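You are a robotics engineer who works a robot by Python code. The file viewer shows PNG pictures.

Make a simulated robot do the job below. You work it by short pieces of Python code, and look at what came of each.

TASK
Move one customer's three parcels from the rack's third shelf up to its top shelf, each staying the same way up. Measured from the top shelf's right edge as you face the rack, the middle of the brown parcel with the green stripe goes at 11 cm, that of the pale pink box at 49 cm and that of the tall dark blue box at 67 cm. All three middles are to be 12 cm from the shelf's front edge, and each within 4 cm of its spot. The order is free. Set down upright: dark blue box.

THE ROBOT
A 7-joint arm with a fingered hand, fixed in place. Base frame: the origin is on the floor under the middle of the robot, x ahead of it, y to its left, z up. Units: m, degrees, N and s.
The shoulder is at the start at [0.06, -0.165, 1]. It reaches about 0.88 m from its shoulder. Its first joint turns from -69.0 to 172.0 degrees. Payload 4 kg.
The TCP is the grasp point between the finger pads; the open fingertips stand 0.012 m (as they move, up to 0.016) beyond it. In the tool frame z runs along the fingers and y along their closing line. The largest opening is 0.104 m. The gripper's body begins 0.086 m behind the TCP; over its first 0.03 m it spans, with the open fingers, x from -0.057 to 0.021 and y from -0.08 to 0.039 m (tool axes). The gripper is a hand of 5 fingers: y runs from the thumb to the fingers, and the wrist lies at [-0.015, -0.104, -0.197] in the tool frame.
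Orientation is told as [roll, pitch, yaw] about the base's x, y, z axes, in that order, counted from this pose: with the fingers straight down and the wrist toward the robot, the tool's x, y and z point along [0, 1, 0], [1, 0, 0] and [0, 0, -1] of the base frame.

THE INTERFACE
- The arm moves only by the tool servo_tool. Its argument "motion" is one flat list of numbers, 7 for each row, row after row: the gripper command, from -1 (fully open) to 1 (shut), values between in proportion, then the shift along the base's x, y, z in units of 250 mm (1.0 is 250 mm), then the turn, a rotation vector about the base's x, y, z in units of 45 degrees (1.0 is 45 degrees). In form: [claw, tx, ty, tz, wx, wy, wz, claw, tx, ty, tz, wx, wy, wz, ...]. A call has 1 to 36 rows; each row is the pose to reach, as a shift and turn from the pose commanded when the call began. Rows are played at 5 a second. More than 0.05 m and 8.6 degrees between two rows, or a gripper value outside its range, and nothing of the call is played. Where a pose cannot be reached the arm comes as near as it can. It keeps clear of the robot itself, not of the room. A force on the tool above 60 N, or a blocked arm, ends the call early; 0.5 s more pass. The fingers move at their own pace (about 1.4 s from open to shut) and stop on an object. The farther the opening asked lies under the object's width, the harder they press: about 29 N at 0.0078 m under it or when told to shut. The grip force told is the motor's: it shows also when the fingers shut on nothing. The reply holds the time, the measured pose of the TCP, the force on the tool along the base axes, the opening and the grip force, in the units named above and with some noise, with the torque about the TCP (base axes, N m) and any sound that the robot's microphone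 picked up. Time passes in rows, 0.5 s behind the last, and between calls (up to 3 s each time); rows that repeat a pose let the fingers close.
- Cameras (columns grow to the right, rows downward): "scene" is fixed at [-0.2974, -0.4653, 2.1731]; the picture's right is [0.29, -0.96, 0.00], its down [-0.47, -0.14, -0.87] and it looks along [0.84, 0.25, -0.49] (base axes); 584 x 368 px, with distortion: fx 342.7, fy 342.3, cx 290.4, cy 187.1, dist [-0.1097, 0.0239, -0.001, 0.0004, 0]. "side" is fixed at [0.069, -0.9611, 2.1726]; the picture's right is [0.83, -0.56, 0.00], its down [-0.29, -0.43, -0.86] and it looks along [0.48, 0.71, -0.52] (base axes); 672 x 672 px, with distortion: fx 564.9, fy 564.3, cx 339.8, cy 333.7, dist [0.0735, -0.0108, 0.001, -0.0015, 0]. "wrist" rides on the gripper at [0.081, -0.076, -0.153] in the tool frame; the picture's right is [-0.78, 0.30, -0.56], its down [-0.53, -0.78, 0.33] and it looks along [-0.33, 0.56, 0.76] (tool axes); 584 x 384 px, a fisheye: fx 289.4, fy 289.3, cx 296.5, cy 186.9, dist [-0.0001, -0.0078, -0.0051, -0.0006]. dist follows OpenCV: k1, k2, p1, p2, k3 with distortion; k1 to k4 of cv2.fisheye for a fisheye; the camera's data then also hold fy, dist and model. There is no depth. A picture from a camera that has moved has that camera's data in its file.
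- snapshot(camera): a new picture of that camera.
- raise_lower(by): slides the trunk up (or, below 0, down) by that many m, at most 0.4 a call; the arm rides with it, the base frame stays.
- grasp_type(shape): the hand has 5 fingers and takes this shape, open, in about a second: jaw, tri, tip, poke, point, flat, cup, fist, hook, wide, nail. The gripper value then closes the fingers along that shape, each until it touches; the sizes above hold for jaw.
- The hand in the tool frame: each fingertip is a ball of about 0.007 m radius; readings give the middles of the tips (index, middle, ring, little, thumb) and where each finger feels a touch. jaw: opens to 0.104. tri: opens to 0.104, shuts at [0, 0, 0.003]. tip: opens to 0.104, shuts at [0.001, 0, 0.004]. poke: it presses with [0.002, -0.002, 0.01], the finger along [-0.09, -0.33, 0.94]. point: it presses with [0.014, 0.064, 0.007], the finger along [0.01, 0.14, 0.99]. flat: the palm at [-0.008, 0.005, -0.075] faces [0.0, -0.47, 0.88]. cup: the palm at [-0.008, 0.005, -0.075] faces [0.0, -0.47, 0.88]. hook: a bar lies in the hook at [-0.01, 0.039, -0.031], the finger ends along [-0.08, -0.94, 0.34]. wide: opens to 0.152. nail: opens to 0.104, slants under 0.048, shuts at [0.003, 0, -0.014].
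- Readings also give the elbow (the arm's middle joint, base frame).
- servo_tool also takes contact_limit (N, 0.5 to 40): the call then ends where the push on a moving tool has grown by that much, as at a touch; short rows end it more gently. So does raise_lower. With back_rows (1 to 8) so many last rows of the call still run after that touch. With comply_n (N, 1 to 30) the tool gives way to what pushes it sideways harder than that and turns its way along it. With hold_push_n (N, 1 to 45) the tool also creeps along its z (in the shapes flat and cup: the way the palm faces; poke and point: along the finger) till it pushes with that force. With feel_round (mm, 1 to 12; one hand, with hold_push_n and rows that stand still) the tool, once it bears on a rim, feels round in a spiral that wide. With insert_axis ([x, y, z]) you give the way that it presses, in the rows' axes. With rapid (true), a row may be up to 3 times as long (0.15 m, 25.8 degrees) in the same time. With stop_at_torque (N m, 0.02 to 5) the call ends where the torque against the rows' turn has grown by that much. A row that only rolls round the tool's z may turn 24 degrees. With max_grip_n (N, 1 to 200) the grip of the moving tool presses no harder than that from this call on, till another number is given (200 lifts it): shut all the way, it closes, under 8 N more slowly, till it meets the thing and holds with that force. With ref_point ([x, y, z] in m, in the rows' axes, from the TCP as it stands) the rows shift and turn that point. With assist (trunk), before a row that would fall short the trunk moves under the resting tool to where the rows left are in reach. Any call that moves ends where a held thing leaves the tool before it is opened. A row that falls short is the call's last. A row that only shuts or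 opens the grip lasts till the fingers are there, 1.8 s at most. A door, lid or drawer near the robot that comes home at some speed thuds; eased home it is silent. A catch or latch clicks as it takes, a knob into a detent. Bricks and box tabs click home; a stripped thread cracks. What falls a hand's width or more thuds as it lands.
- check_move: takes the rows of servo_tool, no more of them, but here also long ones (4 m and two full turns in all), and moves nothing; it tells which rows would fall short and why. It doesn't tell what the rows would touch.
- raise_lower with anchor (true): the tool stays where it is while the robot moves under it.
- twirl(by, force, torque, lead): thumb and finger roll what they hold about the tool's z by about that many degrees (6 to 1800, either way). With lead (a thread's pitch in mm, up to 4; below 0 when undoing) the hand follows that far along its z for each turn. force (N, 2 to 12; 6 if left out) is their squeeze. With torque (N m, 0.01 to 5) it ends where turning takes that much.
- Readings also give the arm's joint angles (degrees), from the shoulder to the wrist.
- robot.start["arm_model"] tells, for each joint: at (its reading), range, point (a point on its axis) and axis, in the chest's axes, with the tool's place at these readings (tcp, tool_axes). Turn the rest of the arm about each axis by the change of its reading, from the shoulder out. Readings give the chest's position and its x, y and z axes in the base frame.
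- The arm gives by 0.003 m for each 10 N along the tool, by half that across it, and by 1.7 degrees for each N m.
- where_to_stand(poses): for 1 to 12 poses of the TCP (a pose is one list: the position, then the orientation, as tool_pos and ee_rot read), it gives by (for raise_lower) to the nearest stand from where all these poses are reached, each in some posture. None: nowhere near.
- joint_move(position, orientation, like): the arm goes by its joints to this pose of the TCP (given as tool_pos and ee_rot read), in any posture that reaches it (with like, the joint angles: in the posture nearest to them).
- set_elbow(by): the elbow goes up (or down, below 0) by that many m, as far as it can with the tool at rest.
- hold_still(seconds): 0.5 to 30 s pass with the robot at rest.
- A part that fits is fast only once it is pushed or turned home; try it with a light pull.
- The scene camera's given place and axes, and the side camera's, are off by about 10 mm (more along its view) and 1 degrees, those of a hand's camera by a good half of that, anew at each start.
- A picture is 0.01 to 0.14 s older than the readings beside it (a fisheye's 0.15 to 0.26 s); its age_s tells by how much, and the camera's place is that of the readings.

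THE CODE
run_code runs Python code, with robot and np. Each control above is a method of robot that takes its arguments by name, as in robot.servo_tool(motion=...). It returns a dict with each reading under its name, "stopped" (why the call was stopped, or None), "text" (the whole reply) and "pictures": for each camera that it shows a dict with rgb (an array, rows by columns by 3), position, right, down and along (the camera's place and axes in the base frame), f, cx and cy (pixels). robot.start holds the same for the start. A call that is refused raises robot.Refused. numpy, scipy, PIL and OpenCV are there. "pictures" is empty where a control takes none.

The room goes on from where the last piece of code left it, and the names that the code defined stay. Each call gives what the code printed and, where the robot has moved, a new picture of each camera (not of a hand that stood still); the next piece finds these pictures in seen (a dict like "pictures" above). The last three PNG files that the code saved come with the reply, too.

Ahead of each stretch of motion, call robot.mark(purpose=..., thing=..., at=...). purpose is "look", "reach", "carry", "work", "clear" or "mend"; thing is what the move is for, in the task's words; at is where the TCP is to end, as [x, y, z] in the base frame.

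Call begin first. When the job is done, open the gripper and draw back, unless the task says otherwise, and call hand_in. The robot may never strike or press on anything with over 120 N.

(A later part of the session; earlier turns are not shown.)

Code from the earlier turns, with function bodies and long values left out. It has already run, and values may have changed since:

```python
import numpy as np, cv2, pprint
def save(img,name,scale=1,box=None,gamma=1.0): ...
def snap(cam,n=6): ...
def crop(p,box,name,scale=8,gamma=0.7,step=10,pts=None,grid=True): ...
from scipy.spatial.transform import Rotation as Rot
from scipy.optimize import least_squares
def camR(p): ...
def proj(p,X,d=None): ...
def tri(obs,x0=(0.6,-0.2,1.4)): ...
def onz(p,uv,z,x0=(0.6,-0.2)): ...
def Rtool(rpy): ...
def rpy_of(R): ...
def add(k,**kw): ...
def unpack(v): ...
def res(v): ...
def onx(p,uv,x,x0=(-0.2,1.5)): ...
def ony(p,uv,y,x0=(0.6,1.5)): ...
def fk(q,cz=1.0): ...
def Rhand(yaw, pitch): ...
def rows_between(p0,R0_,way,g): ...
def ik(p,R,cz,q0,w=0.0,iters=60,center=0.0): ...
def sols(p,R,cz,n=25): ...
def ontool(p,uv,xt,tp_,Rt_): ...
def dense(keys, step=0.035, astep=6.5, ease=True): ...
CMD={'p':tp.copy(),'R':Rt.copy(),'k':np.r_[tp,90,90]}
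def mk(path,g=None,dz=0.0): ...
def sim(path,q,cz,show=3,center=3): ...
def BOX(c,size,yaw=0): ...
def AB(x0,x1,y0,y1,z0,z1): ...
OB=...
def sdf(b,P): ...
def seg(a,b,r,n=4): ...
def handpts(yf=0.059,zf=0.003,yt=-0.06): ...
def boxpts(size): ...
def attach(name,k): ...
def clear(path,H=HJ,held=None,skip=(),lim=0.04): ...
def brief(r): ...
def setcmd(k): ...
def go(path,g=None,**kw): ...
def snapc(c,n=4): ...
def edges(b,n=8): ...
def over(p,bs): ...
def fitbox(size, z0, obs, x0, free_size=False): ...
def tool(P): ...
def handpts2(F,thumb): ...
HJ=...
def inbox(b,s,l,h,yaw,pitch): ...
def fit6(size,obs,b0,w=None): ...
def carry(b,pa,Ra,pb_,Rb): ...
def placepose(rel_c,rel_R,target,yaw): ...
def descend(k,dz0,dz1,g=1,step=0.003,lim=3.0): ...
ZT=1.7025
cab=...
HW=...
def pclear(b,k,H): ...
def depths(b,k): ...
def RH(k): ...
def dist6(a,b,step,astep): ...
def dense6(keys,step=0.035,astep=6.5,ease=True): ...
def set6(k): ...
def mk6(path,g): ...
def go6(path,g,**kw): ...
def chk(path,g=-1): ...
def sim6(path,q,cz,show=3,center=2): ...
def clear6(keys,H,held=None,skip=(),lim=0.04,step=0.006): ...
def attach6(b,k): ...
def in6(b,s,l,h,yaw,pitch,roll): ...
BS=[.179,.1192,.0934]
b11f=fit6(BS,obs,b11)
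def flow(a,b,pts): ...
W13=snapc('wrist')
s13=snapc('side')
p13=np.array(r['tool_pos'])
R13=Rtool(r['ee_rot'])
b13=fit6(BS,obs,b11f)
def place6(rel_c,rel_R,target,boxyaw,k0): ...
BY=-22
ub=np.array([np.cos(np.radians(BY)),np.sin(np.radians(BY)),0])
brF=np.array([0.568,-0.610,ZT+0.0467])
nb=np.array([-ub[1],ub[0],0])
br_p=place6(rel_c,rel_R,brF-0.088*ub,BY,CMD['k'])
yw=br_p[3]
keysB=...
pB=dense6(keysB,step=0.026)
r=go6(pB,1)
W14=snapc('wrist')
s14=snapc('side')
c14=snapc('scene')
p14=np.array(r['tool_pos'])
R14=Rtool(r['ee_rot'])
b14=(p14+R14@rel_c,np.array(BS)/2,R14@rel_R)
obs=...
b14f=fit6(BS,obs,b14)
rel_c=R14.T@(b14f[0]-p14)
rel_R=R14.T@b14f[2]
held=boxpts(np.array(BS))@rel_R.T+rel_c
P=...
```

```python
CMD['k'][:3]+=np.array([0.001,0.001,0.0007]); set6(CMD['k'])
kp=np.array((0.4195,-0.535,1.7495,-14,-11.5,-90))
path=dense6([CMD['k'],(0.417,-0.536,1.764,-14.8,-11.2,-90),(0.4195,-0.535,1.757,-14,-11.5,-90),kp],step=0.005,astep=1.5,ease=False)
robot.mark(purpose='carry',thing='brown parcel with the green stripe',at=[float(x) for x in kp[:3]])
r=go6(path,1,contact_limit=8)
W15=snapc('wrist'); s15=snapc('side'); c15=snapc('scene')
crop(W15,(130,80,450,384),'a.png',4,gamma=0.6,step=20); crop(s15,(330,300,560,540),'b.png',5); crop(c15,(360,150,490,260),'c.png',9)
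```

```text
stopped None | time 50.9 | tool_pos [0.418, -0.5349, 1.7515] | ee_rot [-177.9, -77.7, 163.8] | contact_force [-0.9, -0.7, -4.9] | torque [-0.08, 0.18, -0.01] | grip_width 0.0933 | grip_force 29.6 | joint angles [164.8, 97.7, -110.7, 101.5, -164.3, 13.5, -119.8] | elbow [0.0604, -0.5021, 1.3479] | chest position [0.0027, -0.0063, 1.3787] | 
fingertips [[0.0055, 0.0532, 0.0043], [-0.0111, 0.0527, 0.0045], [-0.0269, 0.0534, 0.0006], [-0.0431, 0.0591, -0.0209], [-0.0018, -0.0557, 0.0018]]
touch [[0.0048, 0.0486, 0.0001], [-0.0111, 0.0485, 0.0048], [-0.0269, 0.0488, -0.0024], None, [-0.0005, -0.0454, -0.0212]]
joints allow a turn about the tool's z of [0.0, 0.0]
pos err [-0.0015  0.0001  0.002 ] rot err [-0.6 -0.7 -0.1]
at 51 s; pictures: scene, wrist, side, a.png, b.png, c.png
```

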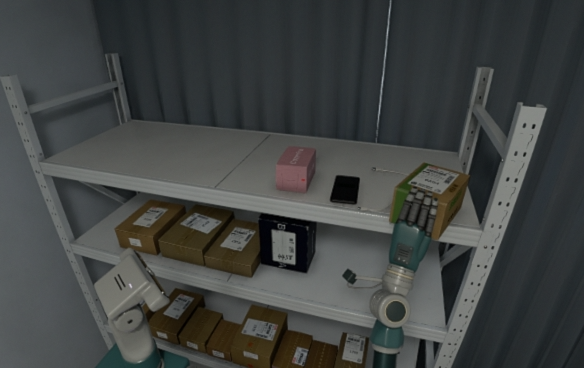

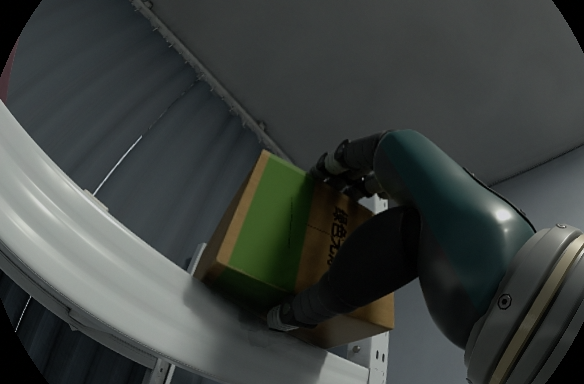

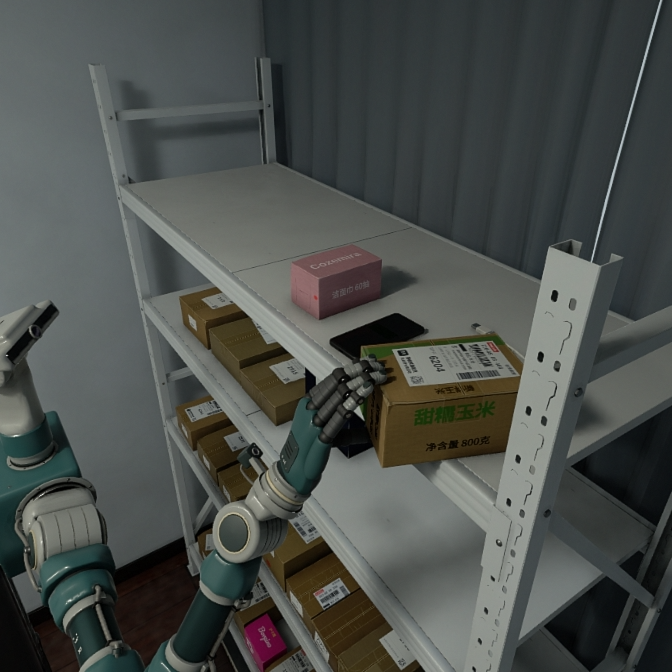

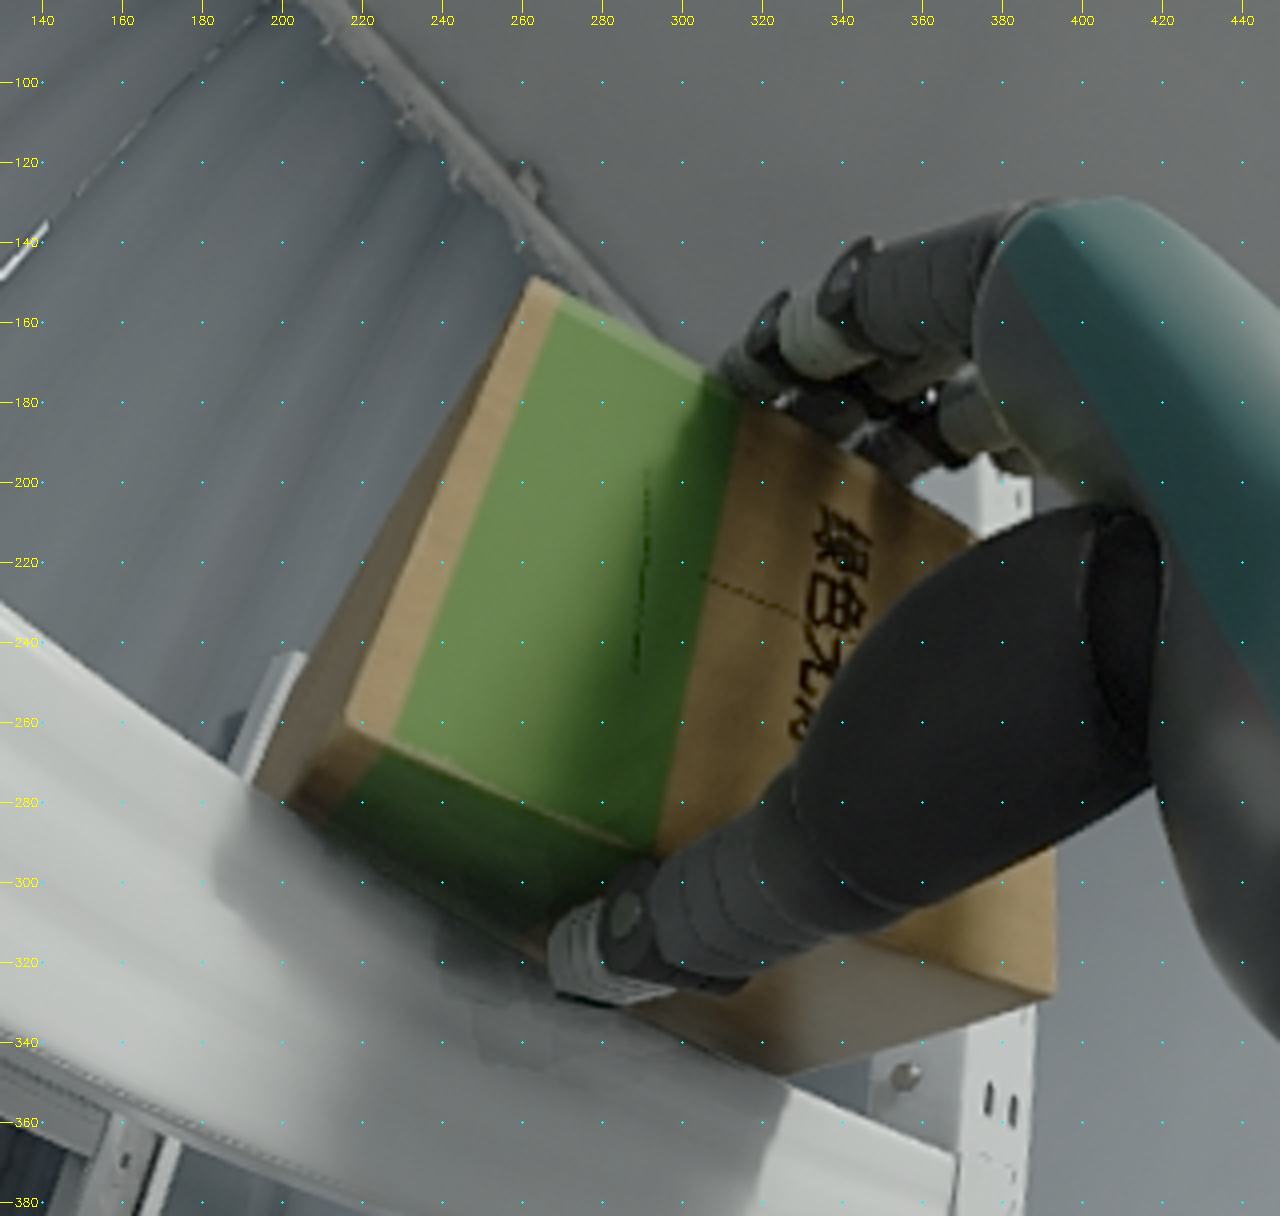

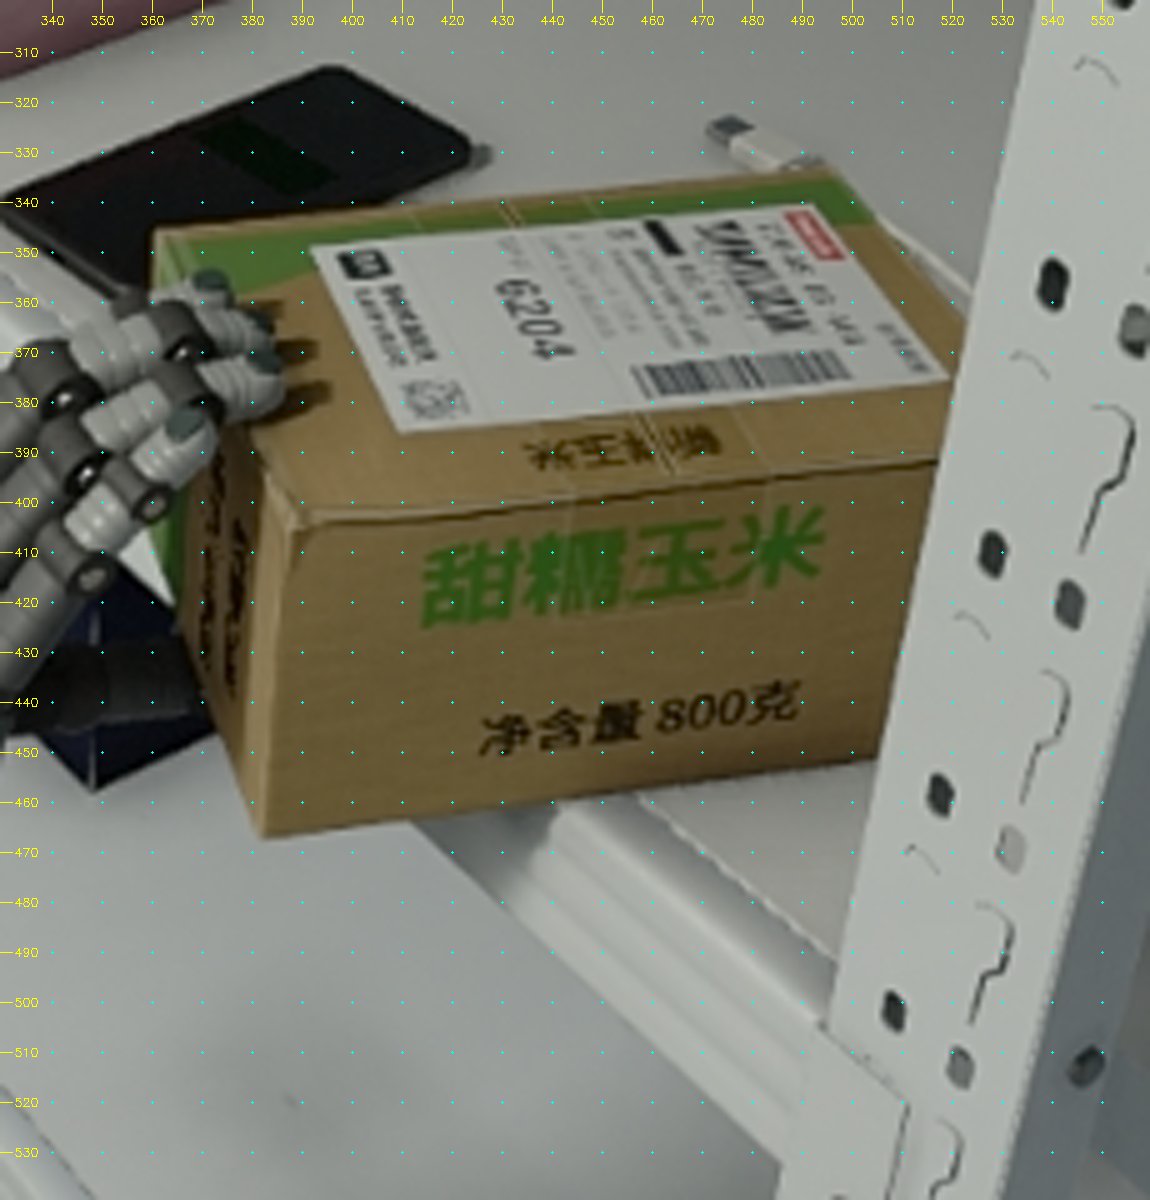

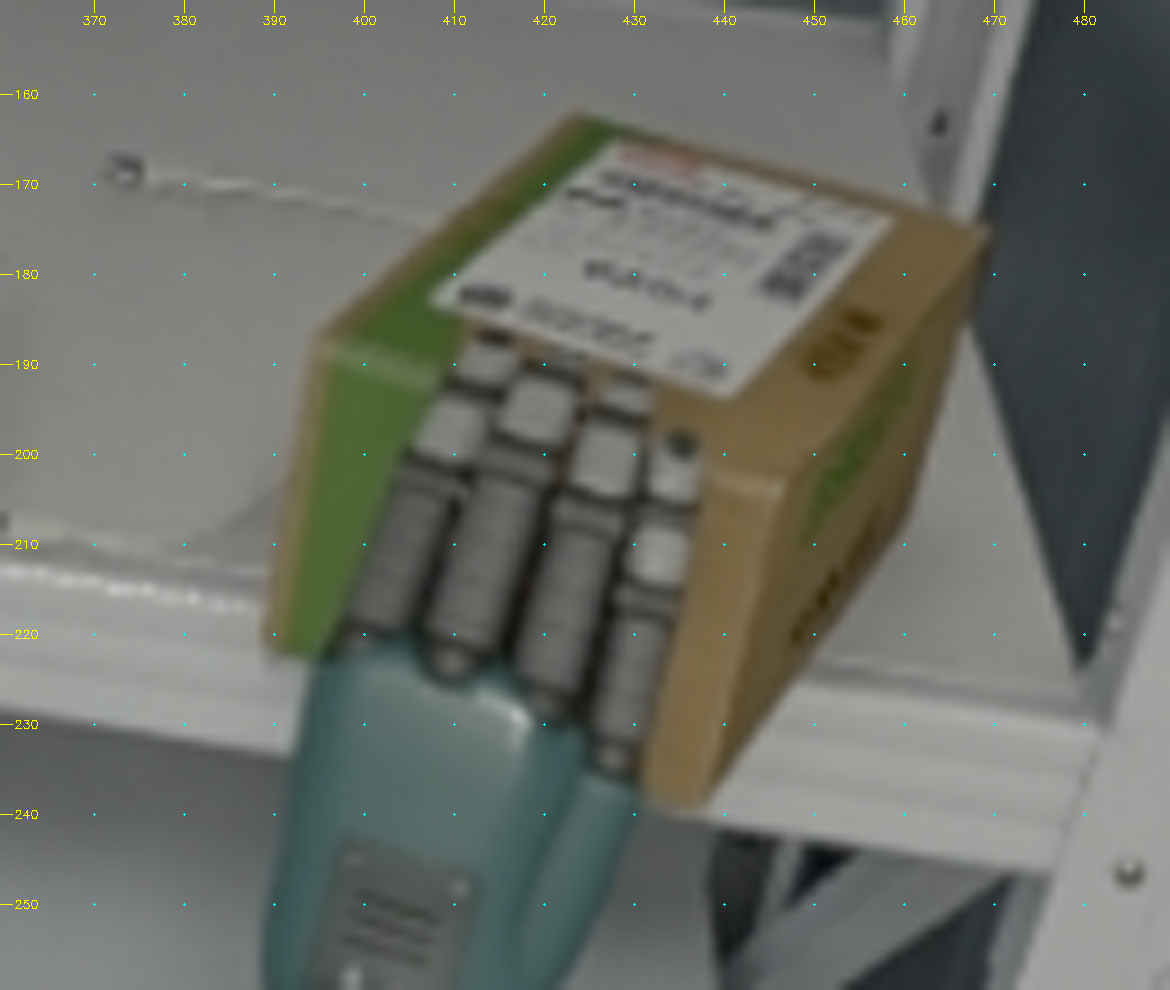

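```python
obs=[(s15,(1,1,1),(496,333.3)),(s15,(-1,1,1),(360.2,345.3)),(s15,(-1,-1,-1),(382,467.3)),(c15,(1,1,1),(423.5,162)),(c15,(-1,1,1),(394.3,186.3)),(c15,(-1,-1,-1),(437.5,240.5)),(c15,(1,-1,1),(469.8,175)),(c15,(1,-1,-1),(460.5,208)),(c15,(-1,1,-1),(388.5,222)),(W15,(-1,1,1),(263,148)),(W15,(-1,1,-1),(215.5,259)),(W15,(-1,-1,-1),(393.5,328))]
b15=fit6(BS,obs,(np.array([.487,-.575,1.75]),np.array(BS)/2,Rot.from_euler('z',-23,degrees=True).as_matrix()))
by=Rot.from_matrix(b15[2]).as_euler('xyz',degrees=True)[2]
OB['brown']=BOX([b15[0][0],b15[0][1],ZT+.0467],BS,by); bb=OB['brown']
set6(np.r_[r['tool_pos'],-14.1,-12.2,-90.5]); print(Rot.from_matrix(Rtool(r['ee_rot'])@CMD['R'].T).as_rotvec(degrees=True))
set6(kp)
pre=in6(bb,-0.035,0,0.064,-22,14,0); end=in6(bb,0.08,0,0.062,-22,14,0)
keysC=[CMD['k'],(0.385,-0.527,1.75,-14,-10,-88),(0.358,-0.52,1.757,-17,-2,-60),(0.358,-0.52,1.765,-21,10,-15),pre]
clear6(keysC,HW); pC=dense6(keysC,step=0.025,astep=7.5); q=sim6(list(pC)+[end],np.array(r['joint angles']),1.38); chk(list(pC)+[end])
clear6([pre,end],HJ,skip=['brown'])
```

```text
c [ 0.4867 -0.5733  1.7506] rpy [  0.1   0.9 -22.8] res [-0.5 -0.5  1.2 -0.8 -0.3  0.3 -0.3  0.   0.  -0.2 -0.2 -0.6 -0.3  0.1 -0.  -0.4 -0.1 -1.2 -0.   0.3 -0.2  0.2  1.3  0.4]
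[ 0.0178 -0.0989  0.0583]
52 {'hand-topbeam': (0.022, 0), 'hand-top': (0.025, 0), 'hand-brown': (0.02, 0)}
0 [  0.411  -0.533   1.75  -14.    -11.263 -89.89 ] [ 158.   99. -104.  102. -160.   13. -123.] el [ 0.05 -0.5   1.35] wr [ 0.24 -0.51  1.61] 
3 [  0.366  -0.522   1.753 -15.089  -6.482 -77.058] [ 147.  100.  -86.  110. -151.   33. -120.] el [ 0.04 -0.5   1.35] wr [ 0.19 -0.47  1.63] 
6 [  0.358  -0.52    1.758 -17.395  -0.886 -55.946] [ 141.   94.  -76.  113. -153.   59. -102.] el [ 0.05 -0.5   1.38] wr [ 0.19 -0.42  1.66] 
9 [  0.358  -0.52    1.762 -19.354   4.712 -35.016] [ 137.   84.  -68.  110. -153.   84.  -91.] el [ 0.09 -0.5   1.43] wr [ 0.19 -0.38  1.71] 
12 [  0.358  -0.52    1.765 -21.06   10.215 -14.193] [ 139.   73.  -66.  101. -155.  105.  -81.] el [ 0.13 -0.48  1.48] wr [ 0.21 -0.36  1.76] 
15 [  0.372  -0.525   1.766 -22.     14.      0.   ] [ 143.   66.  -71.   91. -153.  113.  -72.] el [ 0.15 -0.47  1.51] wr [ 0.23 -0.36  1.8 ] 
16 [  0.478  -0.57    1.764 -22.     14.      0.   ] [ 138.   60.  -76.   73. -155.   97.  -67.] el [ 0.18 -0.45  1.52] wr [ 0.34 -0.4   1.8 ] 
17 every row is in reach
20 {'hand-topbeam': (0.022, 19), 'hand-top': (0.022, 19)}
at 51 s; pictures: scene, wrist, side
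```

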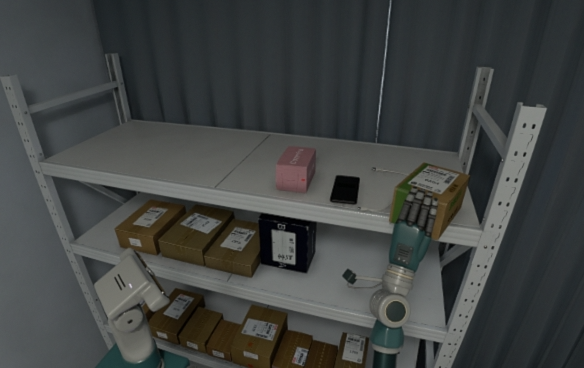

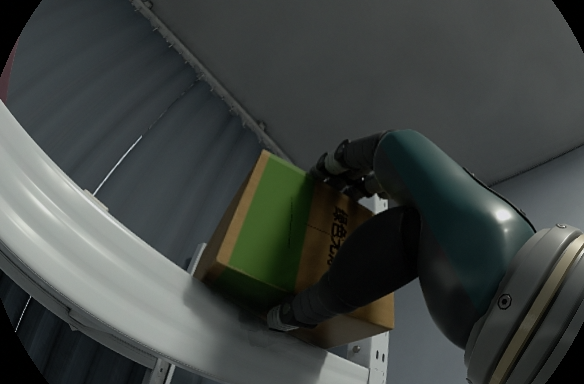

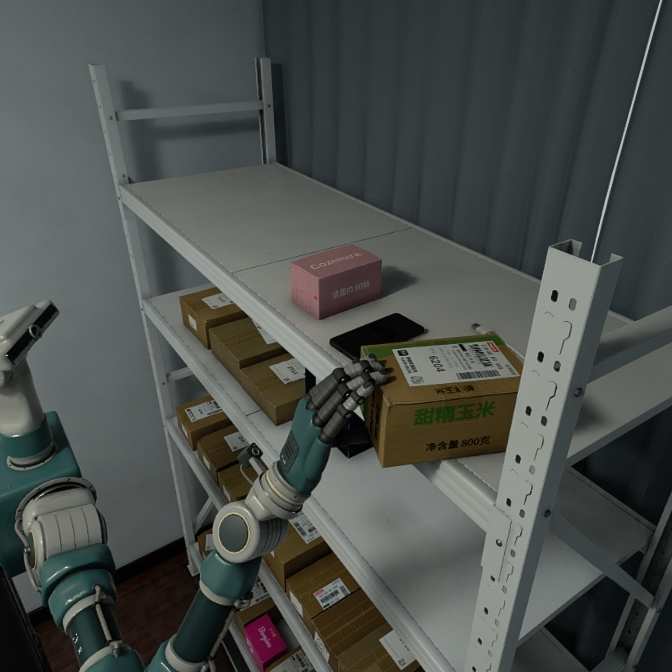

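```python
robot.mark(purpose='clear',thing='brown parcel with the green stripe',at=[float(x) for x in pre[:3]])
gs=[-0.7]+list(np.interp(np.arange(len(pC)),[0,4,12],[-0.7,-0.7,0.12]))
r=go6([kp]+list(pC),gs)
W16=snapc('wrist'); s16=snapc('side'); c16=snapc('scene')
crop(W16,(80,60,450,384),'a.png',4,gamma=0.6,step=20,pts=over(W16,[bb])+[proj(W16,cab)]); crop(s16,(330,300,560,540),'b.png',5,pts=over(s16,[bb])); crop(c16,(360,150,490,260),'c.png',9,pts=over(c16,[bb]))
```

```text
stopped None | time 56.8 | tool_pos [0.3716, -0.5239, 1.7659] | ee_rot [75.8, -0.1, -112.3] | contact_force [0.1, -0.2, 0.5] | torque [-0.01, -0.01, 0.01] | grip_width 0.0662 | grip_force 0.1 | joint angles [149.0, 65.2, -77.8, 91.1, -150.9, 113.3, -69.5] | elbow [0.139, -0.4633, 1.5168] | chest position [0.0003, -0.0058, 1.3788] | 
fingertips [[0.0056, 0.0405, 0.0036], [-0.0109, 0.0413, 0.0043], [-0.0265, 0.0419, -0.0005], [-0.043, 0.0432, -0.0134], [-0.0001, -0.0412, 0.0032]]
joints allow a turn about the tool's z of [20.0, -90.0]
pos err [-0.0003  0.0012 -0.0006] rot err [-0.   0.2 -0.3]
at 57 s; pictures: scene, wrist, side, a.png, b.png, c.png
```

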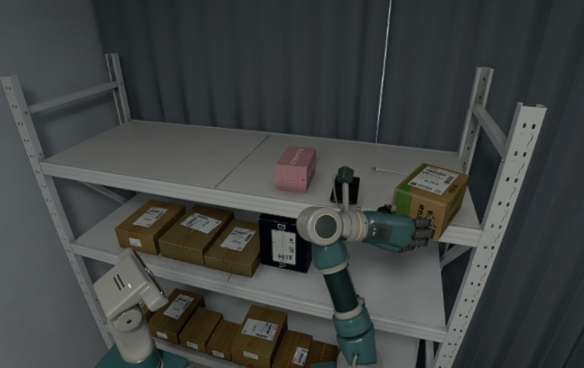

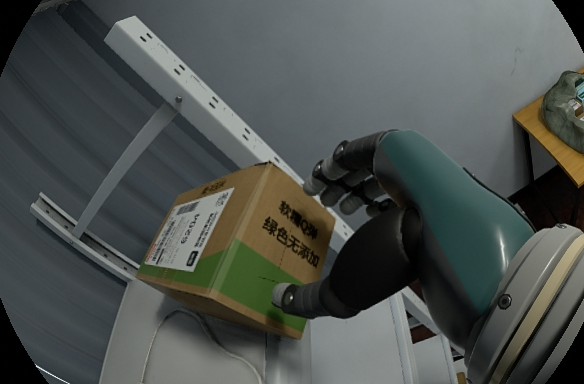

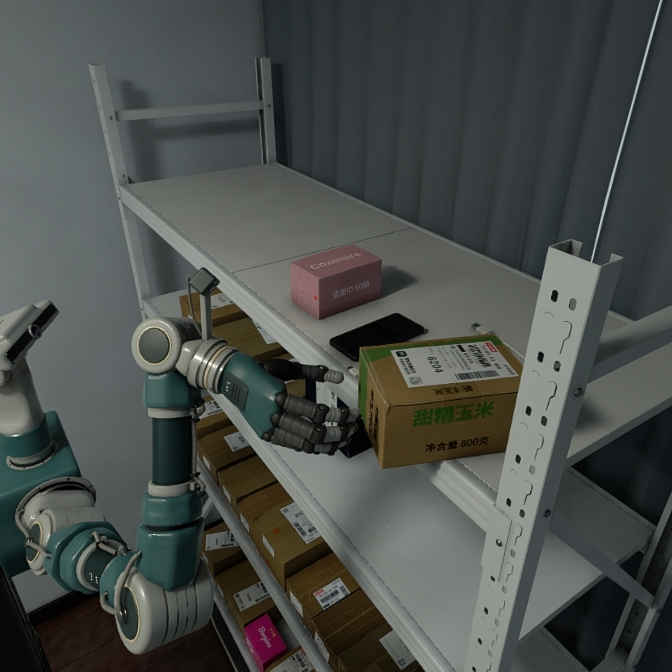

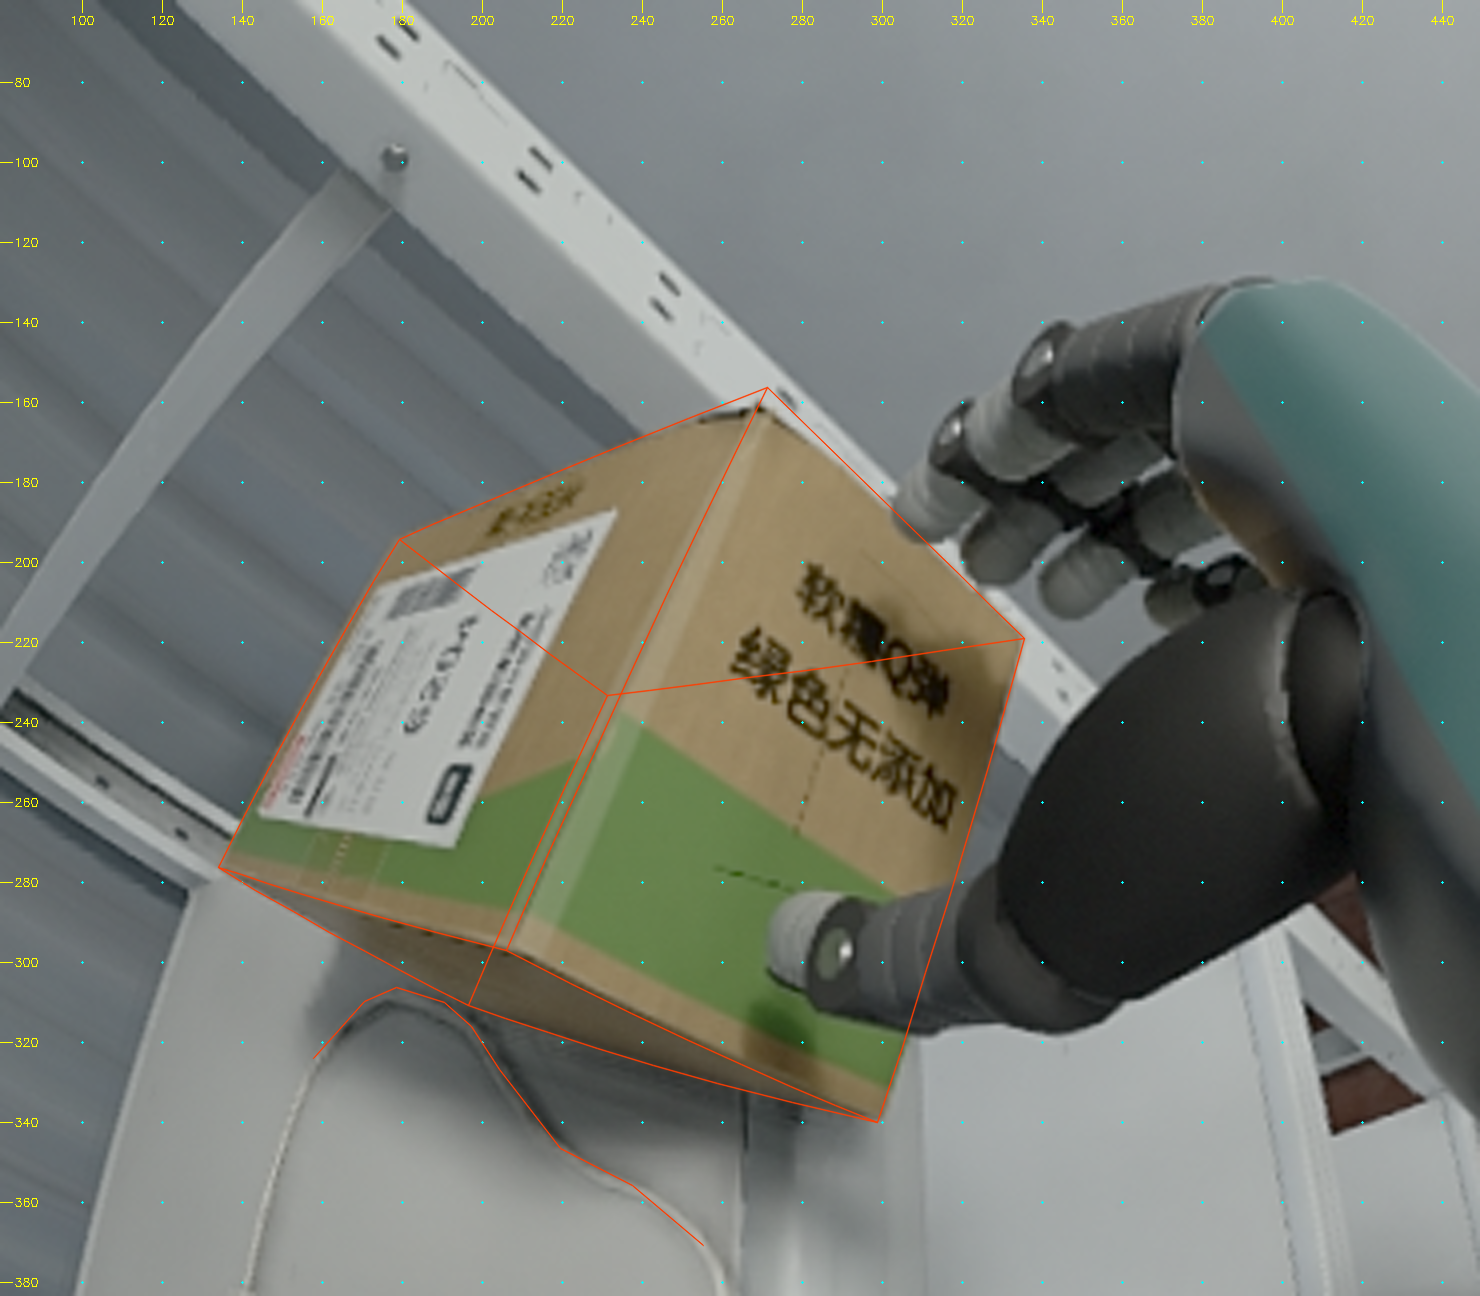

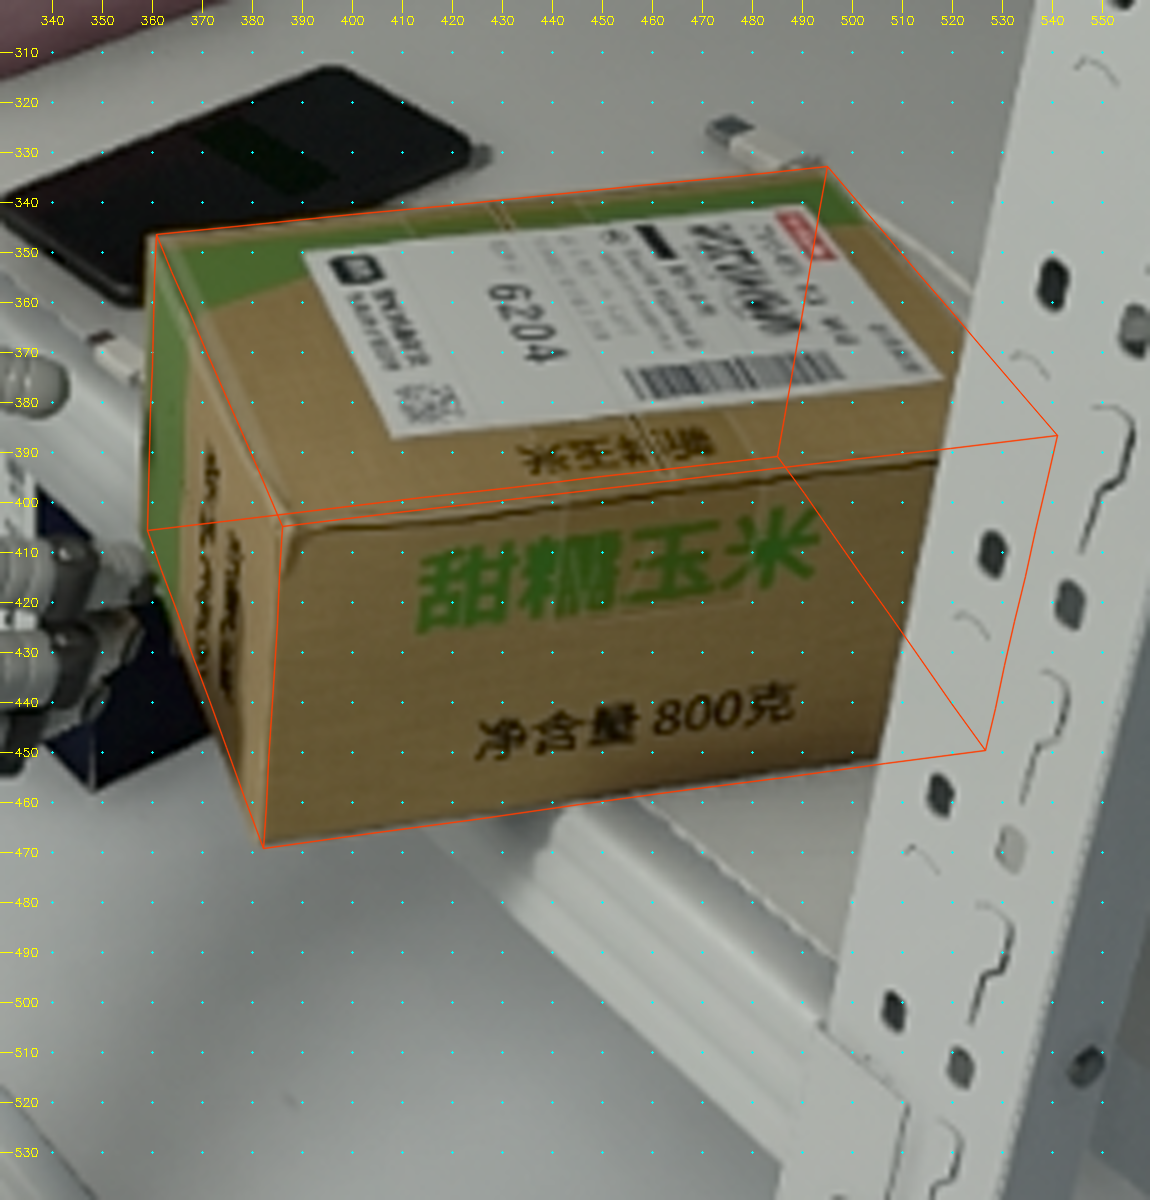

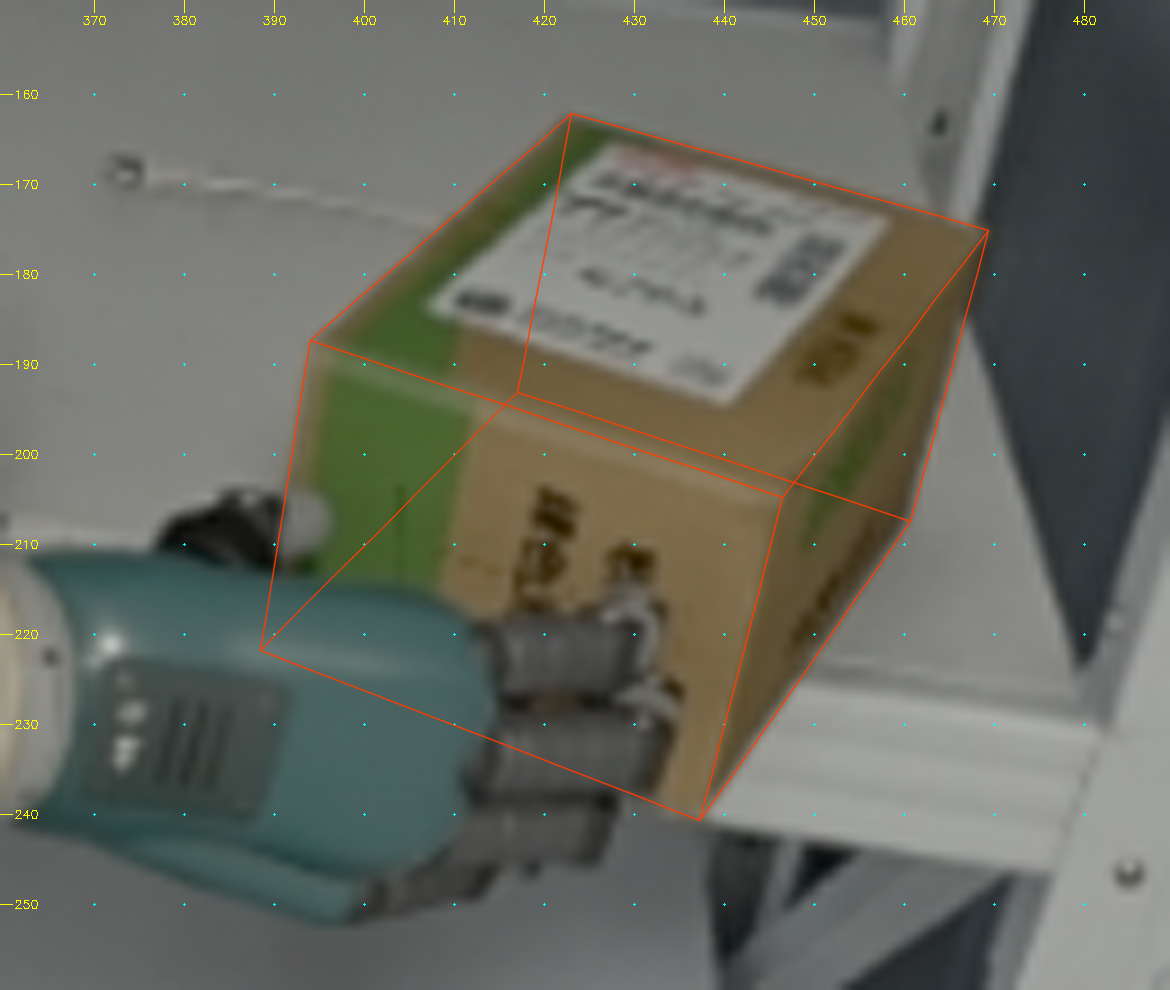

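```python
u2=np.array([np.cos(np.radians(-22.8)),np.sin(np.radians(-22.8)),0])
kc=np.r_[np.array([0.486,-0.573,ZT+0.062])-0.1005*u2,-23.5,14,0]
ke=np.r_[np.array([0.567,-0.6095,ZT+0.062])-0.1005*u2,-24,14,0]
path=list(dense6([CMD['k'],kc,ke],step=0.012)); chk(path,0.12)
robot.mark(purpose='work',thing='brown parcel with the green stripe',at=[float(x) for x in ke[:3]])
r=go6(path,0.12)
W17=snapc('wrist'); s17=snapc('side'); c17=snapc('scene')
bt=BOX([0.567,-0.6095,ZT+.0467],BS,-22.8)
crop(W17,(80,60,450,384),'a.png',4,gamma=0.6,step=20,pts=over(W17,[bt])); crop(s17,(400,290,660,500),'b.png',5,pts=over(s17,[bt])); crop(c17,(360,130,500,240),'c.png',9,pts=over(c17,[bt]))
```

```text
12 every row is in reach
stopped None | time 59.4 | tool_pos [0.4747, -0.5707, 1.7634] | ee_rot [75.7, -0.2, -114.3] | contact_force [-0.1, 1.2, 0.1] | torque [-0.03, 0.04, 0.03] | grip_width 0.0684 | grip_force 0.0 | joint angles [142.9, 59.4, -84.0, 73.7, -153.5, 98.0, -64.5] | elbow [0.1714, -0.4485, 1.5273] | chest position [0.0002, -0.0055, 1.3786] | 
fingertips [[0.0069, 0.0409, 0.0052], [-0.0109, 0.0413, 0.0043], [-0.0265, 0.0419, -0.0005], [-0.043, 0.0432, -0.0134], [-0.0002, -0.0418, 0.0027]]
touch [[0.0103, 0.0437, 0.0119], None, None, None, [0.004, -0.0462, 0.0111]]
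joints allow a turn about the tool's z of [70.0, -100.0]
pos err [ 0.0003 -0.0001 -0.0011] rot err [-0.1  0.4 -0.3]
at 59 s; pictures: scene, wrist, side, a.png, b.png, c.png
```

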